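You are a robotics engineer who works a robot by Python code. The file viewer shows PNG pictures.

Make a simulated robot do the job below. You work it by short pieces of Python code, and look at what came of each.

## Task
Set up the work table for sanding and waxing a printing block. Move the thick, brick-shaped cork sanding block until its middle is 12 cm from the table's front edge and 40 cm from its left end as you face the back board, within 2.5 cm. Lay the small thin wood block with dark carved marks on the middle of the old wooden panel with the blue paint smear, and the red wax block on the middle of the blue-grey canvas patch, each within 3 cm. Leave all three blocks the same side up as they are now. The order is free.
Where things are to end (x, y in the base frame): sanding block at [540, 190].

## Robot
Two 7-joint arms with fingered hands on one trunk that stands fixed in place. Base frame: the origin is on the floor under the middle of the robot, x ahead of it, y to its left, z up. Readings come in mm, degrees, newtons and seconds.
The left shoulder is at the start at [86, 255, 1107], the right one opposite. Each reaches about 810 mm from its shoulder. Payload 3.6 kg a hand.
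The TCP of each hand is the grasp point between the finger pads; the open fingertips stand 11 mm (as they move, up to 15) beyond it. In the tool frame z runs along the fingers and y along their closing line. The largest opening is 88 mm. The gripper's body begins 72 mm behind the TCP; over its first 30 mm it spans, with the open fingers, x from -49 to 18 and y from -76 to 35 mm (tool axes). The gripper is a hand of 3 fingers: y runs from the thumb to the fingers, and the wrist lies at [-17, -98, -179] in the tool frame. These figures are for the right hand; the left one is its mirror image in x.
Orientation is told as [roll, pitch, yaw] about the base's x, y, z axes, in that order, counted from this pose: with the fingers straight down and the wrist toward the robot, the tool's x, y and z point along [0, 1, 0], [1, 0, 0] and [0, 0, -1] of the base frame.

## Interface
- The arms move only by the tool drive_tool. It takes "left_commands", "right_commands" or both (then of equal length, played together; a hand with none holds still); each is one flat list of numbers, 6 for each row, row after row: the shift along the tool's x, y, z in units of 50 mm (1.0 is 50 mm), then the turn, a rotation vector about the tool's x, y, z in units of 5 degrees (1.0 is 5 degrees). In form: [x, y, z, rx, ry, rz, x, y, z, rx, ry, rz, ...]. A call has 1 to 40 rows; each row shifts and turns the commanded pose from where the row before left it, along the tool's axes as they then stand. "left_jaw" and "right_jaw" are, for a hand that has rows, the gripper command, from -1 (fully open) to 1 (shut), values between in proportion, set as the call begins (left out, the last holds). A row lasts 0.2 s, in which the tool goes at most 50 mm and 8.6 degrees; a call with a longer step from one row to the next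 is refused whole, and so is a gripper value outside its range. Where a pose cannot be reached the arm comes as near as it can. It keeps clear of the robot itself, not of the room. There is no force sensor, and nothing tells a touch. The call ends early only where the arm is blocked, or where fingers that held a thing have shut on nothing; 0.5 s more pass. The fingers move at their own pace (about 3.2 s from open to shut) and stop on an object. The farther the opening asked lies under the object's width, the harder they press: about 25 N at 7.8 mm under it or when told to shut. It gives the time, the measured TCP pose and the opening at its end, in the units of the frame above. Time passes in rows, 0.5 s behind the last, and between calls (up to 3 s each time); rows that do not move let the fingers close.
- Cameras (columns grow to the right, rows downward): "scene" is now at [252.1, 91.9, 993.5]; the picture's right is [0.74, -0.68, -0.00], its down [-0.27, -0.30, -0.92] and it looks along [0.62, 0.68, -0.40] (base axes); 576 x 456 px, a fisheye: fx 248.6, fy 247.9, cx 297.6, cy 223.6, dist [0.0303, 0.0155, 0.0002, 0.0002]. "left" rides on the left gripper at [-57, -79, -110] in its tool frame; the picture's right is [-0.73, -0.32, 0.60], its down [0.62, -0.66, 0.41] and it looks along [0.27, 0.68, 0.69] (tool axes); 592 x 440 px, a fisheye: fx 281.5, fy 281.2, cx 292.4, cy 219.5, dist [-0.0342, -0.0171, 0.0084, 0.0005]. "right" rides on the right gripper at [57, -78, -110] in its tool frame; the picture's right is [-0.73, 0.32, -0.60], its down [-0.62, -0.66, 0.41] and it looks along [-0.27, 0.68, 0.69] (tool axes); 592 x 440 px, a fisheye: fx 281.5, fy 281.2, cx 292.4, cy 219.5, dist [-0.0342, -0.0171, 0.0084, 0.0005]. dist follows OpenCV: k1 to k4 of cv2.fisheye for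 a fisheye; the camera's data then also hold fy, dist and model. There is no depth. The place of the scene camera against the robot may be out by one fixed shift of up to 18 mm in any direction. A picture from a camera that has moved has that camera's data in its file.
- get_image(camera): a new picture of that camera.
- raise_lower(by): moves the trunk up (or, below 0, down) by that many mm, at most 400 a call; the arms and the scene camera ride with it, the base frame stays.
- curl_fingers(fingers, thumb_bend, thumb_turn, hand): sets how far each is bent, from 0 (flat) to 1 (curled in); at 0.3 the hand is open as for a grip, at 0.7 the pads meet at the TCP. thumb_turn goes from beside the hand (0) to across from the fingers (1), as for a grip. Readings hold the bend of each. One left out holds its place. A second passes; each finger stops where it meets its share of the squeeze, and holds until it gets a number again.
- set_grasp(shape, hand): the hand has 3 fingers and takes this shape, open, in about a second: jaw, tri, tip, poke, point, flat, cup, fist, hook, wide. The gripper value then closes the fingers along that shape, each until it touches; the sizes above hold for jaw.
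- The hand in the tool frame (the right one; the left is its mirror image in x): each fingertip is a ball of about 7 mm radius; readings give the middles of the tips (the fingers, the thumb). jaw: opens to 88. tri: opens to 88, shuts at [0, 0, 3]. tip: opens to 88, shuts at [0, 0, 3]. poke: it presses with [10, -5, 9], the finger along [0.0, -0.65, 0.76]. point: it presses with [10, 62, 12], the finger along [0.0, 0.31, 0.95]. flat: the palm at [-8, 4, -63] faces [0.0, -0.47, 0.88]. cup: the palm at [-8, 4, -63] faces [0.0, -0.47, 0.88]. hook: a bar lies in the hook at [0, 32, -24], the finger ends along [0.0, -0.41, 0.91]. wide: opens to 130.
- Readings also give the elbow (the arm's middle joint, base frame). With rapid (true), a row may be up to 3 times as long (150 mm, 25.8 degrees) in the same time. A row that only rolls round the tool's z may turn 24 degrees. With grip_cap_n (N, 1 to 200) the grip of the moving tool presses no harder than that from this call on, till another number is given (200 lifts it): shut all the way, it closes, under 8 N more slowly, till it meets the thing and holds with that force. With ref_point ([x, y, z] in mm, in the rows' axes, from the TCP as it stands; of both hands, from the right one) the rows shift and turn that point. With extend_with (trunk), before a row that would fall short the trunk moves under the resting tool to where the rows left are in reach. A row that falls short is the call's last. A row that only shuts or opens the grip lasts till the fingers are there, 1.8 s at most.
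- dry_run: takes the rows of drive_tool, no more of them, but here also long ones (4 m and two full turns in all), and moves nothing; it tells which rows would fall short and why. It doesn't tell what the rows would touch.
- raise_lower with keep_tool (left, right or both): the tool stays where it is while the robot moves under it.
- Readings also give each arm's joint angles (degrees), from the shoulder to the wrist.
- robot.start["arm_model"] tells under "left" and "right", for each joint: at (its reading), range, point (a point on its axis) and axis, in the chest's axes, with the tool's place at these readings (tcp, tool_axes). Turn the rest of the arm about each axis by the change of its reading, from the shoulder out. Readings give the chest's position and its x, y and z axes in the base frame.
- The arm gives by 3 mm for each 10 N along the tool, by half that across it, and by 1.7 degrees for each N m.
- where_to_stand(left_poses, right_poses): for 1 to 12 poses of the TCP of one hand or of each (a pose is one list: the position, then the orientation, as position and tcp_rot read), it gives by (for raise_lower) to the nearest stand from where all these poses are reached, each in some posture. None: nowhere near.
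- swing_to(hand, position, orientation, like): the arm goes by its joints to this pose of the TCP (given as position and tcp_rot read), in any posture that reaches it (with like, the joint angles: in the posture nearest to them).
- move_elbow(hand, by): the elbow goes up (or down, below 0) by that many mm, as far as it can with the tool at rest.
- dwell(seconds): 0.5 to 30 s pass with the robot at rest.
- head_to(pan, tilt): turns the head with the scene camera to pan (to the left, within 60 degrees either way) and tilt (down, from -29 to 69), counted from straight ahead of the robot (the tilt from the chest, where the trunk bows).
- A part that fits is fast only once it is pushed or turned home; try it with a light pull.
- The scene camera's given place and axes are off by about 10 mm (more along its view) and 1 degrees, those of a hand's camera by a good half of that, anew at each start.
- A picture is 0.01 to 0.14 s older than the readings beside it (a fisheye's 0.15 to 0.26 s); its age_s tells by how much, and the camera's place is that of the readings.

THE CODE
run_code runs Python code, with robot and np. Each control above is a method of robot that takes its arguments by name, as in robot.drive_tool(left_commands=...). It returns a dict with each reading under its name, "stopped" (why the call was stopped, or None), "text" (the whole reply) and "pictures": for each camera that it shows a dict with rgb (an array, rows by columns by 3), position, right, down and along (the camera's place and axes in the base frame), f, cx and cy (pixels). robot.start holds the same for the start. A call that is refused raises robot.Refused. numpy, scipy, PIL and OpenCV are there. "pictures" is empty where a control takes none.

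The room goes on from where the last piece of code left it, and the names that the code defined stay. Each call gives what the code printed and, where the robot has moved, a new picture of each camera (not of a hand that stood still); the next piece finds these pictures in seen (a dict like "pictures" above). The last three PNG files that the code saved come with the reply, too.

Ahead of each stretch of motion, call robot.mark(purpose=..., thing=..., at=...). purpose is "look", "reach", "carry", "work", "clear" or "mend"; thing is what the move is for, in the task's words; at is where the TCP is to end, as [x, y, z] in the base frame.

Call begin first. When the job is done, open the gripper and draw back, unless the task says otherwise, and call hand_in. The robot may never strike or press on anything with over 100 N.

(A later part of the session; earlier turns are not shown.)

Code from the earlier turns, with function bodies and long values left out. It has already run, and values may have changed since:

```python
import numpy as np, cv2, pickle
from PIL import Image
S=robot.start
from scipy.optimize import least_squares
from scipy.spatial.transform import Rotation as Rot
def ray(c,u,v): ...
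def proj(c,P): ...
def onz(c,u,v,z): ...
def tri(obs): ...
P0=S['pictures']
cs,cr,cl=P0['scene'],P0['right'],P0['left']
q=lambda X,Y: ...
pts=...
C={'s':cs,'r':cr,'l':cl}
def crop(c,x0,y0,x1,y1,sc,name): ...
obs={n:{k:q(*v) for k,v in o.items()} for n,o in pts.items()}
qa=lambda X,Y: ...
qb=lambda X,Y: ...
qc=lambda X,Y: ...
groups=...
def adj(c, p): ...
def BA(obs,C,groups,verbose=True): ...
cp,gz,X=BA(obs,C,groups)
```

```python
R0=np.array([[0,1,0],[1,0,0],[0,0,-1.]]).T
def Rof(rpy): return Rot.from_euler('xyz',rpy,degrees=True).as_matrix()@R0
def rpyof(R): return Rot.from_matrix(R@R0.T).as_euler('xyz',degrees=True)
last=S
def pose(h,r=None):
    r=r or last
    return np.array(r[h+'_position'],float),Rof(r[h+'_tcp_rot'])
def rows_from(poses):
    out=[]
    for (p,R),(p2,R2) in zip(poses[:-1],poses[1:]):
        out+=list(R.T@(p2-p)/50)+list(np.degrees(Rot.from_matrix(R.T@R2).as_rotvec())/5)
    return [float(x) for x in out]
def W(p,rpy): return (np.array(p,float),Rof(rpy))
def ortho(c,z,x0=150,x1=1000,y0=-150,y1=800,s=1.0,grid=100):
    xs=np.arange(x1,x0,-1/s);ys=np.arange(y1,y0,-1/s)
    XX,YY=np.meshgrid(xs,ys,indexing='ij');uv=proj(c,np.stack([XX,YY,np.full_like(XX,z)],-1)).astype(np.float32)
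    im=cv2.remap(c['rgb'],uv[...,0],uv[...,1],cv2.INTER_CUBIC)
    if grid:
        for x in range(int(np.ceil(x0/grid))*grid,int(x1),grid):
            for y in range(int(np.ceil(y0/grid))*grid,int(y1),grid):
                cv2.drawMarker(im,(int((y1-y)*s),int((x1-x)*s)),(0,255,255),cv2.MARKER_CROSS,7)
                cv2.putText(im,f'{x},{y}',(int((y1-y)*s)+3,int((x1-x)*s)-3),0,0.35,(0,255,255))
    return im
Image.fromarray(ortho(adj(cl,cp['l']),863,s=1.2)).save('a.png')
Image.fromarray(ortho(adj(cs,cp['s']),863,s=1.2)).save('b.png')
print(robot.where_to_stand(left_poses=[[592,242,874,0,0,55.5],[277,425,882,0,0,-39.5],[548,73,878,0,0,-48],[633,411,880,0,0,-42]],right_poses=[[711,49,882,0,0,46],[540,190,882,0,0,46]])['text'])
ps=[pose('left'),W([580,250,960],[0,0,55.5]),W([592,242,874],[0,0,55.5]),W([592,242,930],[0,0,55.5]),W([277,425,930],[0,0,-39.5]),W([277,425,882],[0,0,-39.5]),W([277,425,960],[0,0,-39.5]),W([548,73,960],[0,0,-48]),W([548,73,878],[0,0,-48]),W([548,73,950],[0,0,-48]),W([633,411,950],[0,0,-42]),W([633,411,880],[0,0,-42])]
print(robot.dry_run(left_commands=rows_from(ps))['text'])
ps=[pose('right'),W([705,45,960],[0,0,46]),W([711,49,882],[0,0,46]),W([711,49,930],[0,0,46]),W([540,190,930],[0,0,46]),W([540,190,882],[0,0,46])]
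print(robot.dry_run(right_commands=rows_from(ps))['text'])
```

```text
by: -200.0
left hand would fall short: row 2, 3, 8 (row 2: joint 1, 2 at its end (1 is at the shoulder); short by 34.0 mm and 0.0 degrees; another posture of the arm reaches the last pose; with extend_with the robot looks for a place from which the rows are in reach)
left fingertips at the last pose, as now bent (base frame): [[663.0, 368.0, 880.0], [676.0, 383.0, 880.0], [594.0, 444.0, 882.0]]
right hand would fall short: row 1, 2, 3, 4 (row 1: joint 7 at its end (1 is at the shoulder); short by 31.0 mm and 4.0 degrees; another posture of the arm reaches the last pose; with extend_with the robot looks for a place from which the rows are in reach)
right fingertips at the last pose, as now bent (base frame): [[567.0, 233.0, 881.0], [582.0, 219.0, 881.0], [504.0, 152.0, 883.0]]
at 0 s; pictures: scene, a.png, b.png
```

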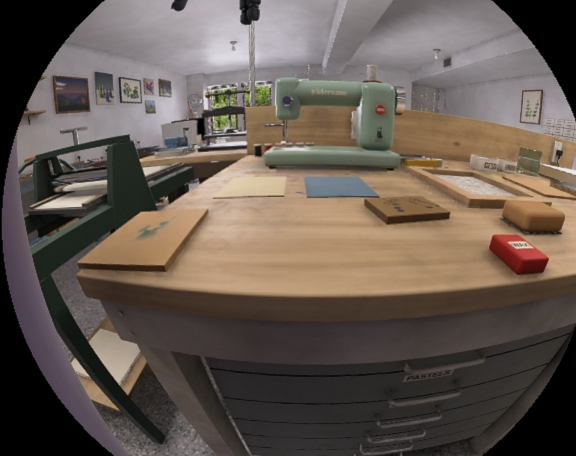

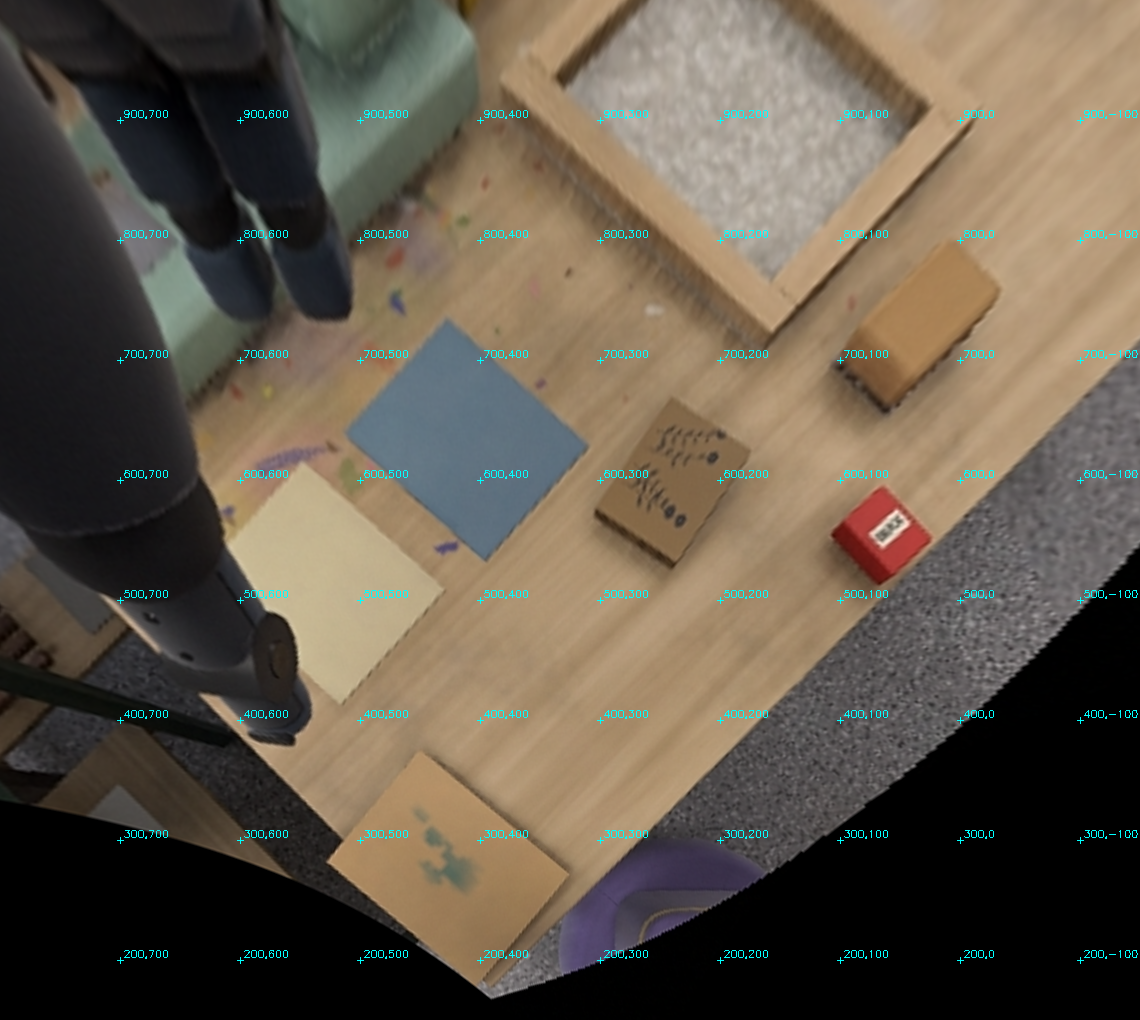

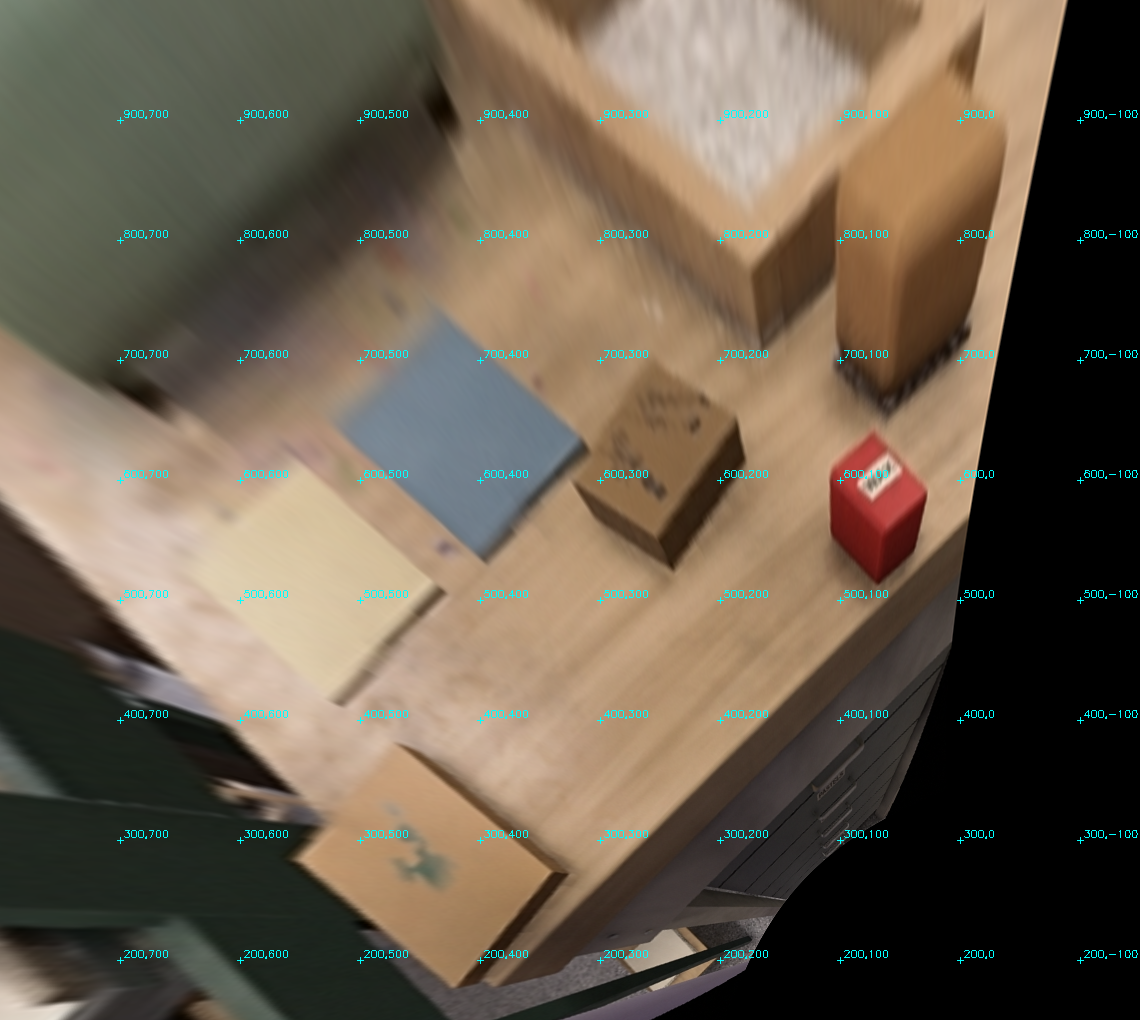

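```python
AM=S['arm_model']
def chest(r=None):
    r=r or last
    return np.array(r['chest position']),np.array(r['chest axes']).T
def rodr(a,t):
    a=np.array(a)/np.linalg.norm(a);K=np.array([[0,-a[2],a[1]],[a[2],0,-a[0]],[-a[1],a[0],0]]);return np.eye(3)+np.sin(t)*K+(1-np.cos(t))*K@K
def FK(h,qd,ch=None):
    m=AM[h];cp_,cR=ch or chest();R=np.eye(3);t=np.zeros(3);J=[]
    for i in range(7):
        p=np.array(m['point'][i]);J.append(cp_+cR@(R@p+t))
        Ri=rodr(m['axis'][i],np.radians(qd[i]-m['at'][i]))
        t=t+R@(p-Ri@p);R=R@Ri
    return cp_+cR@(R@np.array(m['tcp'])+t),cR@R@np.array(m['tool_axes']).T,np.array(J)
for h in('left','right'):
    p,R,J=FK(h,S[h+'_joint angles']);print(p.round(1),rpyof(R).round(1),J.round(0).tolist())
def IK(h,T,q0,ch=None,w=0.02):
    rg=np.array(AM[h]['range'])
    def f(x):
        p,R,_=FK(h,x,ch);return np.r_[p-T[0],3*np.degrees(Rot.from_matrix(R@T[1].T).as_rotvec()),w*(x-q0)]
    s=least_squares(f,np.clip(q0,rg[:,0]+1,rg[:,1]-1),bounds=(rg[:,0],rg[:,1]),max_nfev=60)
    return s.x,np.linalg.norm(s.fun[:6])
rng=np.random.default_rng(0)
def allIK(h,T,ch=None,n=16):
    rg=np.array(AM[h]['range']);out=[]
    for i in range(n):
        q0=np.array(last[h+'_joint angles']) if i==0 else rng.uniform(rg[:,0],rg[:,1])
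        x,e=IK(h,T,q0,ch)
        if e<2 or i==0: out.append((i,round(e,1),x.round(0).tolist(),FK(h,x,ch)[2][3].round(0).tolist()))
    return out
for h,p,o in [('left',[592,242,874],[0,0,55.5]),('left',[277,425,882],[0,0,-39.5]),('left',[548,73,878],[0,0,-48]),('left',[633,411,880],[0,0,-42]),('right',[711,49,882],[0,0,46]),('right',[540,190,882],[0,0,46])]:
    print(h,p,o)
    for s in allIK(h,W(p,o)): print('   ',s)
```

```text
[ 390.4  413.1 1152.5] [-0.  -0.1 -0. ] [[86.0, 186.0, 1107.0], [86.0, 254.0, 1107.0], [82.0, 347.0, 1118.0], [95.0, 562.0, 1166.0], [164.0, 536.0, 1228.0], [292.0, 430.0, 1331.0], [325.0, 430.0, 1287.0]]
[ 409.6   26.  1057.8] [-0.  -0.1 -0. ] [[87.0, -187.0, 1107.0], [87.0, -255.0, 1107.0], [177.0, -266.0, 1129.0], [389.0, -265.0, 1187.0], [382.0, -171.0, 1210.0], [312.0, 9.0, 1237.0], [345.0, 9.0, 1193.0]]
left [592, 242, 874] [0, 0, 55.5]
    (0, np.float64(0.0), [72.0, 30.0, -61.0, 95.0, 29.0, -115.0, 98.0], [344.0, 389.0, 988.0])
    (1, np.float64(0.1), [48.0, -1.0, -14.0, 95.0, 151.0, 115.0, -128.0], [302.0, 242.0, 880.0])
    (2, np.float64(0.1), [72.0, 30.0, -61.0, 95.0, -151.0, 115.0, -82.0], [343.0, 389.0, 988.0])
    (7, np.float64(0.0), [77.0, 32.0, -68.0, 95.0, -145.0, 112.0, -77.0], [348.0, 397.0, 1009.0])
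    (8, np.float64(0.0), [110.0, 32.0, -114.0, 95.0, -115.0, 89.0, -58.0], [364.0, 395.0, 1144.0])
    (9, np.float64(0.0), [119.0, 27.0, -127.0, 95.0, -108.0, 81.0, -54.0], [365.0, 376.0, 1182.0])
    (10, np.float64(0.0), [47.0, -23.0, 8.0, 95.0, 125.0, 99.0, -147.0], [283.0, 136.0, 894.0])
    (11, np.float64(0.0), [72.0, 30.0, -61.0, 95.0, 29.0, -115.0, 98.0], [344.0, 389.0, 988.0])
    (12, np.float64(0.1), [94.0, 35.0, -91.0, 95.0, 51.0, -102.0, 114.0], [358.0, 408.0, 1077.0])
left [277, 425, 882] [0, 0, -39.5]
    (0, np.float64(0.0), [-19.0, 35.0, 58.0, 136.0, 86.0, -101.0, -33.0], [-15.0, 454.0, 887.0])
    (2, np.float64(0.0), [-5.0, 28.0, 58.0, 136.0, 81.0, -115.0, -35.0], [33.0, 422.0, 847.0])
    (3, np.float64(0.0), [-34.0, 42.0, 61.0, 136.0, 91.0, -85.0, -33.0], [-52.0, 484.0, 944.0])
    (4, np.float64(0.0), [83.0, 125.0, -92.0, 136.0, -69.0, 41.0, 138.0], [-62.0, 527.0, 1151.0])
    (5, np.float64(0.0), [104.0, 1.0, 103.0, 136.0, 99.0, 115.0, 4.0], [398.0, 287.0, 1124.0])
    (8, np.float64(0.0), [-35.0, 43.0, 61.0, 136.0, 91.0, -85.0, -33.0], [-53.0, 484.0, 945.0])
    (11, np.float64(0.0), [144.0, 16.0, 119.0, 136.0, 84.0, 70.0, 3.0], [308.0, 365.0, 1298.0])
    (12, np.float64(0.0), [-51.0, 48.0, 66.0, 136.0, -84.0, 72.0, 146.0], [-72.0, 505.0, 1003.0])
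    (13, np.float64(0.0), [-5.0, 28.0, 58.0, 136.0, -99.0, 115.0, 145.0], [33.0, 422.0, 847.0])
    (14, np.float64(0.0), [-55.0, 50.0, 68.0, 136.0, 97.0, -68.0, -34.0], [-74.0, 509.0, 1020.0])
    (15, np.float64(0.0), [-54.0, 49.0, 67.0, 136.0, -83.0, 69.0, 146.0], [-74.0, 508.0, 1016.0])
left [548, 73, 878] [0, 0, -48]
    (0, np.float64(0.0), [59.0, 22.0, -43.0, 102.0, 50.0, -83.0, 5.0], [325.0, 352.0, 928.0])
    (5, np.float64(0.0), [101.0, 35.0, -100.0, 102.0, 72.0, -46.0, 27.0], [359.0, 408.0, 1105.0])
    (7, np.float64(0.0), [88.0, 35.0, -83.0, 102.0, 67.0, -57.0, 22.0], [353.0, 409.0, 1052.0])
    (8, np.float64(0.0), [114.0, 31.0, -117.0, 102.0, -102.0, 34.0, -148.0], [362.0, 393.0, 1160.0])
    (12, np.float64(0.1), [123.0, 25.0, -131.0, 102.0, -98.0, 23.0, -144.0], [362.0, 367.0, 1205.0])
    (15, np.float64(0.0), [123.0, 26.0, -130.0, 102.0, 82.0, -24.0, 36.0], [362.0, 369.0, 1202.0])
left [633, 411, 880] [0, 0, -42]
    (0, np.float64(0.0), [63.0, 42.0, -22.0, 64.0, 71.0, -82.0, -42.0], [294.0, 455.0, 984.0])
    (1, np.float64(0.1), [-52.0, 147.0, 5.0, 64.0, 24.0, 41.0, 92.0], [331.0, 422.0, 1206.0])
    (2, np.float64(0.0), [121.0, 9.0, 143.0, 64.0, -99.0, -63.0, -109.0], [380.0, 319.0, 1194.0])
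    (3, np.float64(0.1), [-59.0, 133.0, 36.0, 64.0, -21.0, 41.0, 117.0], [303.0, 473.0, 1167.0])
    (4, np.float64(0.0), [82.0, 55.0, -67.0, 64.0, -80.0, 63.0, 139.0], [282.0, 493.0, 1054.0])
    (5, np.float64(0.0), [120.0, 49.0, -141.0, 64.0, -25.0, 42.0, 119.0], [301.0, 476.0, 1161.0])
    (8, np.float64(0.0), [82.0, -2.0, 68.0, 64.0, 153.0, 102.0, 90.0], [388.0, 268.0, 1022.0])
    (9, np.float64(0.0), [62.0, 20.0, 17.0, 64.0, 33.0, -101.0, -57.0], [332.0, 369.0, 949.0])
    (11, np.float64(0.0), [92.0, -5.0, 86.0, 64.0, 135.0, 96.0, 81.0], [397.0, 258.0, 1067.0])
    (12, np.float64(0.0), [60.0, 31.0, -1.0, 64.0, 52.0, -93.0, -48.0], [311.0, 414.0, 957.0])
    (14, np.float64(0.0), [77.0, 0.0, 58.0, 64.0, 164.0, 105.0, 96.0], [380.0, 280.0, 1000.0])
right [711, 49, 882] [0, 0, 46]
    (0, np.float64(26.3), [99.0, -3.0, -102.0, 43.0, -90.0, 40.0, -172.0], [397.0, -212.0, 1095.0])
right [540, 190, 882] [0, 0, 46]
    (0, np.float64(0.0), [94.0, -12.0, -90.0, 64.0, -117.0, 57.0, -144.0], [385.0, -164.0, 1073.0])
    (2, np.float64(0.0), [121.0, -22.0, -133.0, 64.0, -69.0, 26.0, -142.0], [354.0, -116.0, 1191.0])
    (3, np.float64(0.1), [114.0, -17.0, -120.0, 64.0, -87.0, 36.0, -137.0], [373.0, -140.0, 1161.0])
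    (5, np.float64(0.1), [75.0, -16.0, -62.0, 64.0, 37.0, -73.0, 22.0], [357.0, -143.0, 994.0])
    (6, np.float64(0.1), [110.0, -15.0, -115.0, 64.0, -93.0, 39.0, -137.0], [378.0, -147.0, 1147.0])
    (10, np.float64(0.0), [65.0, -23.0, -46.0, 64.0, 21.0, -79.0, 11.0], [326.0, -114.0, 962.0])
    (11, np.float64(0.0), [65.0, -23.0, -46.0, 64.0, 21.0, -79.0, 11.0], [327.0, -114.0, 963.0])
    (12, np.float64(0.0), [68.0, -20.0, -51.0, 64.0, -153.0, 77.0, -165.0], [338.0, -125.0, 971.0])
    (13, np.float64(0.0), [65.0, -23.0, -46.0, 64.0, 21.0, -79.0, 11.0], [326.0, -114.0, 962.0])
    (14, np.float64(0.1), [122.0, -23.0, -134.0, 64.0, -67.0, 25.0, -142.0], [353.0, -114.0, 1193.0])
    (15, np.float64(0.1), [98.0, -12.0, -96.0, 64.0, 69.0, -53.0, 38.0], [386.0, -162.0, 1092.0])
at 0 s; pictures: none, as the robot has not moved
```

```python
def WT(p,yaw,tx=0,ty=0):
    return (np.array(p,float),Rof([0,0,yaw])@Rot.from_rotvec(np.radians([tx,ty,0])).as_matrix())
for e in (2,15,30,43,64):
    J=FK('right',[90,0,-90,e,0,0,0])[2];print(e,np.linalg.norm(J[5]-J[1]).round(1))
for tx,ty in [(0,0),(-8,0),(-12,0),(-15,0),(-8,-10),(-10,-10),(-12,-10),(-8,-20),(0,-20)]:
    T=WT([711,49,882],45,tx,ty);w=T[0]+T[1]@[-17,-98,-179]
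    print(tx,ty,rpyof(T[1]).round(1),w.round(0),np.linalg.norm(w-[87,-255,1107]).round(0),robot.where_to_stand(right_poses=[list(T[0])+list(rpyof(T[1]))])['text'])
    for q0 in([99,-3,-102,43,-90,40,-150],[98,-12,-96,64,69,-53,38]):
        x,e=IK('right',T,np.array(q0,float));print('    ',x.round(0),round(e,1),FK('right',x)[2][3].round(0))
    ps=[pose('right'),WT([700,38,950],45,tx,ty),T,WT([711,49,930],45,tx,ty),WT([540,190,930],45,tx,ty),WT([540,190,882],45,tx,ty)]
    print('    ',robot.dry_run(right_commands=rows_from(ps))['text'].split('\n')[0])
CS,CL,CR=adj(cs,cp['s']),adj(cl,cp['l']),adj(cr,cp['r'])
print('press top',tri([(CS,*q(388,405)),(CL,*q(465,1122))]))
print('knob',tri([(CS,*q(1140,329)),(CL,*q(716,357))]))
print('spool',tri([(CS,*q(1116,196)),(CL,*q(535,283))]))
```

```text
2 600.8
15 602.4
30 594.6
43 579.6
64 539.8
0 0 [ 0.  0. 45.] [ 654.  -32. 1061.] 611.0 by: -200.0
     [  99.   -3. -102.   42.  -90.   41. -172.] 24.4 [ 396. -209. 1095.]
     [ 94. -16. -77.  11.  88. -51. -23.] 5.7 [ 377. -141. 1082.]
     right hand would fall short: row 1, 2, 3, 4 (row 1: joint 7 at its end (1 is at the shoulder); short by 25.0 mm and 3.0 degrees; another posture of the arm reaches the last pose; with extend_with the robot looks for a place from which the rows are in reach)
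-8 0 [-0. -8. 45.] [ 637.  -49. 1046.] 590.0 by: -200.0
     [  98.    0. -103.   47.  -90.   33. -172.] 14.3 [ 398. -228. 1091.]
     [ 91.  -4. -81.  34.  85. -43. -10.] 0.0 [ 393. -204. 1063.]
     right hand would fall short: row 1, 2, 3 (row 1: joint 7 at its end (1 is at the shoulder); short by 11.0 mm and 2.0 degrees; another posture of the arm reaches the last pose; with extend_with the robot looks for a place from which the rows are in reach)
-12 0 [  0. -12.  45.] [ 629.  -57. 1037.] 581.0 by: -200.0
     [  98.    2. -104.   49.  -90.   29. -172.] 9.8 [ 399. -238. 1088.]
     [ 90.  -0. -83.  42.  83. -38.  -6.] 0.0 [ 395. -226. 1057.]
     right hand would fall short: row 1, 2, 3 (row 1: joint 7 at its end (1 is at the shoulder); short by 6.0 mm and 1.0 degrees; another posture of the arm reaches the last pose; with extend_with the robot looks for a place from which the rows are in reach)
-15 0 [ -0. -15.  45.] [ 623.  -63. 1030.] 575.0 by: -200.0
     [  98.    3. -104.   50.  -90.   25. -172.] 6.8 [ 399. -245. 1086.]
     [ 90.   2. -85.  46.  81. -34.  -3.] 0.0 [ 395. -239. 1053.]
     right hand would fall short: row 2, 3 (row 2: joint 7 at its end (1 is at the shoulder); short by 58.0 mm and 1.0 degrees; another posture of the arm reaches the last pose; with extend_with the robot looks for a place from which the rows are in reach)
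-8 -10 [-10.1  -8.   45.7] [ 615.  -28. 1046.] 578.0 by: -200.0
     [ 101.   -3. -111.   45.  -90.   32. -172.] 1.6 [ 397. -210. 1104.]
     [ 94.  -2. -93.  44.  75. -40.   4.] 0.0 [ 396. -214. 1075.]
     right hand would fall short: row 2, 3 (row 2: joint 7 at its end (1 is at the shoulder); short by 6.0 mm and 0.0 degrees; another posture of the arm reaches the last pose; with extend_with the robot looks for a place from which the rows are in reach)
-10 -10 [-10.1  -9.9  45.9] [ 612.  -32. 1042.] 574.0 by: -200.0
     [  99.   -1. -106.   47.  -96.   32. -171.] 0.0 [ 398. -219. 1096.]
     [ 94.  -0. -94.  47.  73. -37.   7.] 0.0 [ 397. -223. 1075.]
     every row is in reach
-12 -10 [-10.1 -11.9  46.1] [ 608.  -36. 1037.] 569.0 by: -200.0
     [ 100.   -0. -107.   49.  -99.   29. -167.] 0.0 [ 399. -227. 1097.]
     [ 95.   1. -95.  49.  72. -35.  10.] 0.0 [ 397. -231. 1075.]
     every row is in reach
-8 -20 [-20.1  -7.8  46.4] [ 595.   -7. 1041.] 569.0 by: -200.0
     [ 103.   -4. -114.   50. -108.   34. -158.] 0.0 [ 396. -205. 1111.]
     [  98.   -3. -102.   50.   63.  -39.   18.] 0.0 [ 397. -212. 1089.]
     every row is in reach
0 -20 [-20.   0.  45.] [ 610.   12. 1056.] 589.0 by: -200.0
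     [ 104.  -11. -118.   38.  -90.   40. -172.] 2.2 [ 388. -169. 1112.]
     [ 97. -10. -97.  35.  71. -47.   4.] 0.0 [ 388. -172. 1086.]
     right hand would fall short: row 2, 3 (row 2: joint 7 at its end (1 is at the shoulder); short by 8.0 mm and 0.0 degrees; another posture of the arm reaches the last pose; with extend_with the robot looks for a place from which the rows are in reach)
press top (array([ 377.38049295,  740.32218601, 1031.36403411]), [array([ 27.5, -18.4]), array([25.1, 44.5])])
knob (array([ 872.64499634,  456.15513761, 1031.7711658 ]), [array([ 0.1, -0.1]), array([-0. ,  0.2])])
spool (array([ 900.6885052 ,  500.91680455, 1165.78048447]), [array([-0.1,  0. ]), array([ 0. , -0.1])])
at 0 s; pictures: scene
```

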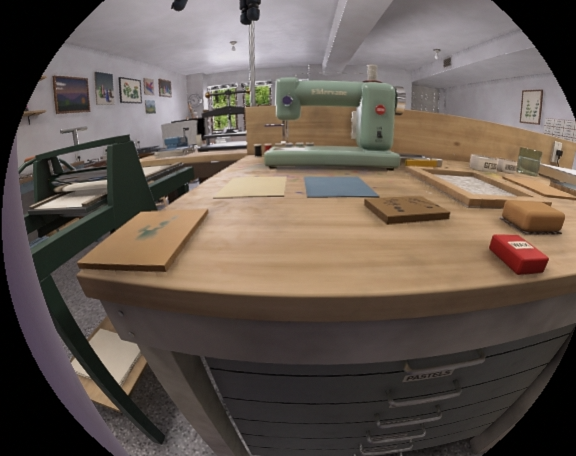

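```python
print('rail end',tri([(CS,*q(580,503)),(CL,*q(503,1130))]))
print('upright foot',tri([(CS,*q(452,578)),(CL,*q(640,1305))]))
for px in [(400,424),(388,405),(325,438),(452,578),(470,630),(115,850),(95,765)]:
    d=ray(CS,*q(*px));
    print(px,[ (CS['position']+d*(k-(CS['position'][1]-CS['position'][0]))/(d[1]-d[0])).round(0) for k in (350,400,450,500)])
T=W([585,232,945],[0,0,55.5])
for q0 in ([94,35,-91,95,51,-102,114],[110,32,-114,95,65,-89,122],[100,40,-100,95,60,-95,115]):
    x,e=IK('left',T,np.array(q0,float));print(x.round(0),e,FK('left',x)[2][3].round(0))
    qs=np.array(S['left_joint angles'])
    for t in np.linspace(0,1,7):
        p,R,J=FK('left',qs+(x-qs)*t);print('   ',p.round(0),rpyof(R).round(0),J[3].round(0),J[5].round(0))
for via in ([W([500,330,1050],[0,0,25])],[W([420,400,1000],[0,0,10])],[W([400,410,980],[0,0,0])],[W([480,380,980],[0,0,20])],[W([520,400,1000],[0,0,0])]):
    ps=[pose('left')]+via+[T,W([592,242,874],[0,0,55.5]),W([592,242,930],[0,0,55.5]),W([277,425,930],[0,0,-39.5]),W([277,425,882],[0,0,-39.5]),W([277,425,960],[0,0,-39.5]),W([548,73,960],[0,0,-48]),W([548,73,878],[0,0,-48]),W([548,73,950],[0,0,-48]),W([633,411,950],[0,0,-42]),W([633,411,880],[0,0,-42])]
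    print(robot.dry_run(left_commands=rows_from(ps))['text'])
```

```text
rail end (array([ 572.93092642, 1087.98043422,  836.08893949]), [array([-0.3,  0.1]), array([-0. , -0.4])])
upright foot (array([369.17695521, 981.09874974, 798.68920012]), [array([-0.3,  0. ]), array([-0. , -0.4])])
(400, 424) [array([305., 655., 982.]), array([311., 711., 982.]), array([317., 767., 981.]), array([323., 823., 980.])]
(388, 405) [array([298., 648., 996.]), array([303., 703., 997.]), array([309., 759., 998.]), array([314., 814., 998.])]
(325, 438) [array([252., 602., 983.]), array([253., 653., 982.]), array([254., 704., 982.]), array([255., 755., 981.])]
(452, 578) [array([327., 677., 865.]), array([335., 735., 852.]), array([343., 793., 839.]), array([352., 852., 827.])]
(470, 630) [array([333., 683., 820.]), array([342., 742., 803.]), array([351., 801., 786.]), array([360., 860., 769.])]
(115, 850) [array([106., 456., 839.]), array([ 92., 492., 824.]), array([ 78., 528., 809.]), array([ 64., 564., 793.])]
(95, 765) [array([113., 463., 877.]), array([ 99., 499., 865.]), array([ 86., 536., 854.]), array([ 72., 572., 842.])]
[ 100.   34.  -87.   97.   57. -109.  112.] 0.0012886684201758177 [ 361.  405. 1109.]
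    [ 390.  413. 1153.] [-0. -0. -0.] [  95.  562. 1166.] [ 292.  430. 1331.]
    [ 419.  431. 1094.] [-13.   7.  14.] [ 118.  566. 1110.] [ 333.  467. 1276.]
    [ 456.  412. 1035.] [-19.  18.  24.] [ 161.  556. 1067.] [ 387.  462. 1221.]
    [494. 365. 986.] [-17.  25.  32.] [ 216.  533. 1044.] [ 443.  414. 1178.]
    [527. 308. 953.] [-10.  26.  41.] [ 273.  498. 1045.] [ 488.  336. 1152.]
    [556. 259. 938.] [-2. 17. 49.] [ 324.  454. 1068.] [ 511.  244. 1137.]
    [585. 232. 945.] [-0. -0. 55.] [ 361.  405. 1109.] [ 516.  161. 1124.]
[ 117.   32. -110.   97.   71.  -95.  119.] 0.0013096041717001877 [ 356.  396. 1180.]
    [ 390.  413. 1153.] [-0. -0. -0.] [  95.  562. 1166.] [ 292.  430. 1331.]
    [ 423.  418. 1091.] [-16.   8.  13.] [ 120.  566. 1108.] [ 337.  466. 1271.]
    [ 463.  379. 1034.] [-24.  20.  19.] [ 169.  554. 1069.] [ 397.  451. 1214.]
    [500. 315. 989.] [-23.  29.  25.] [ 230.  528. 1056.] [ 455.  388. 1174.]
    [526. 251. 956.] [-14.  30.  35.] [ 290.  491. 1074.] [ 493.  300. 1152.]
    [550. 218. 936.] [-3. 20. 46.] [ 335.  445. 1118.] [ 510.  215. 1137.]
    [585. 232. 945.] [-0. -0. 55.] [ 356.  396. 1180.] [ 516.  161. 1124.]
[ 108.   34.  -97.   97.   63. -104.  116.] 0.0016349809055059127 [ 360.  404. 1139.]
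    [ 390.  413. 1153.] [-0. -0. -0.] [  95.  562. 1166.] [ 292.  430. 1331.]
    [ 420.  426. 1093.] [-14.   8.  14.] [ 118.  566. 1110.] [ 335.  467. 1274.]
    [ 459.  399. 1035.] [-21.  19.  22.] [ 163.  556. 1069.] [ 391.  458. 1218.]
    [497. 346. 987.] [-20.  27.  29.] [ 221.  532. 1050.] [ 448.  405. 1177.]
    [528. 286. 955.] [-11.  28.  39.] [ 279.  496. 1058.] [ 490.  323. 1153.]
    [554. 243. 938.] [-3. 19. 48.] [ 328.  453. 1089.] [ 511.  233. 1138.]
    [585. 232. 945.] [-0.  0. 55.] [ 360.  404. 1139.] [ 516.  161. 1124.]
left hand would fall short: row 3, 4, 9 (row 3: joint 1, 2 at its end (1 is at the shoulder); short by 73.0 mm and 0.0 degrees; another posture of the arm reaches the last pose; with extend_with the robot looks for a place from which the rows are in reach)
left fingertips at the last pose, as now bent (base frame): [[663.0, 368.0, 880.0], [676.0, 383.0, 880.0], [594.0, 444.0, 882.0]]
every row is in reach
left fingertips at the last pose, as now bent (base frame): [[663.0, 368.0, 880.0], [676.0, 383.0, 880.0], [594.0, 444.0, 882.0]]
every row is in reach
left fingertips at the last pose, as now bent (base frame): [[663.0, 368.0, 880.0], [677.0, 383.0, 880.0], [594.0, 444.0, 882.0]]
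left hand would fall short: row 2, 3, 4, 9 (row 2: joint 1, 2 at its end (1 is at the shoulder); short by 3.0 mm and 0.0 degrees; another posture of the arm reaches the last pose; with extend_with the robot looks for a place from which the rows are in reach)
left fingertips at the last pose, as now bent (base frame): [[663.0, 368.0, 880.0], [676.0, 383.0, 880.0], [594.0, 444.0, 882.0]]
left hand would fall short: row 3, 4, 9 (row 3: joint 1, 2 at its end (1 is at the shoulder); short by 60.0 mm and 0.0 degrees; another posture of the arm reaches the last pose; with extend_with the robot looks for a place from which the rows are in reach)
left fingertips at the last pose, as now bent (base frame): [[663.0, 368.0, 880.0], [676.0, 383.0, 880.0], [594.0, 444.0, 882.0]]
at 0 s; pictures: scene
```

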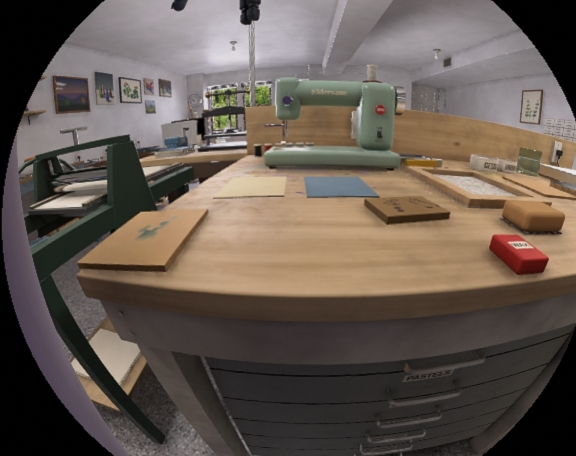

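```python
def show(r,h):
    global last
    last=r
    print('stopped',r['stopped'],'t',r['time_s'])
    for k in ('position','tcp_rot','gripper_width','bend','fingertips','joint angles','elbow'): print(' ',k,r[h+'_'+k])
    print('  chest',r['chest position'])
robot.mark(purpose='reach',thing='small thin wood block with dark carved marks',at=[592,242,872])
show(robot.set_grasp(shape='wide',hand='left'),'left')
show(robot.swing_to(hand='left',position=[590,240,945],orientation=[0,0,55.5],like=[110,34,-100,97,64,-102,116]),'left')
```

```text
stopped None t 0.9
  position [394.1, 414.4, 1148.8]
  tcp_rot [0.0, 0.1, 0.0]
  gripper_width 128.5
  bend [0.16, 0.0, 1.0]
  fingertips [[-10.1, 71.2, -10.0], [9.9, 70.9, -8.9], [0.4, -70.9, -11.9]]
  joint angles [28.1, 97.8, 25.0, 119.9, 99.3, -91.5, 33.0]
  elbow [94.8, 562.7, 1169.4]
  chest [70.3, 1.3, 1109.0]
stopped None t 6.2
  position [589.7, 240.4, 945.4]
  tcp_rot [0.0, 0.1, 55.5]
  gripper_width 129.3
  bend [0.15, 0.0, 1.0]
  fingertips [[-11.0, 72.0, -11.0], [10.0, 71.6, -10.5], [-0.4, -71.0, -13.1]]
  joint angles [107.1, 35.0, -95.9, 97.7, 62.2, -104.0, 114.4]
  elbow [355.5, 413.9, 1139.8]
  chest [70.6, 0.7, 1108.7]
at 6 s; pictures: scene, left
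```

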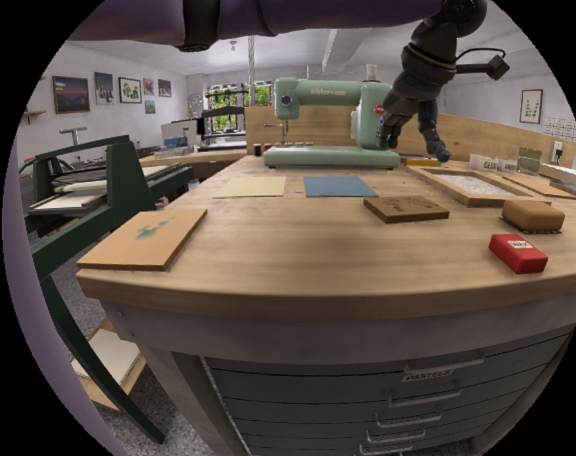

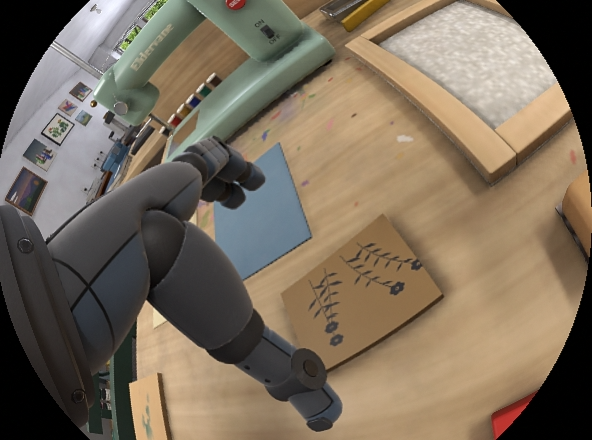

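```python
l2=robot.get_image(camera='left')['pictures']['left']; s2=robot.get_image(camera='scene')['pictures']['scene']; r2=robot.get_image(camera='right')['pictures']['right']
def over(c,P,sc,name,box=None):
    x0,y0,x1,y1=box or (0,0,c['rgb'].shape[1],c['rgb'].shape[0])
    im=np.array(Image.fromarray(c['rgb'][y0:y1,x0:x1]).resize(((x1-x0)*sc,(y1-y0)*sc),Image.BICUBIC))
    for p in P:
        u,v=proj(c,p);cv2.drawMarker(im,(int(round((u-x0+.5)*sc-.5)),int(round((v-y0+.5)*sc-.5))),(0,255,0),cv2.MARKER_CROSS,9)
    Image.fromarray(im).save(name)
def tips(h,r=None):
    r=r or last;p,R=pose(h,r);return [p+R@np.array(t) for t in r[h+'_fingertips']]
over(adj(l2,cp['l']),list(X.values())+tips('left'),3,'a.png')
crop(l2,230,130,530,400,5,'b.png')
over(adj(s2,cp['s']),list(X.values())+tips('left'),7,'c.png',(340,90,500,240))
print(l2['position'],s2['position'])
```

```text
[ 593.2  143.3 1055.3] [253.   91.1 993.1]
at 6 s; pictures: a.png, b.png, c.png
```

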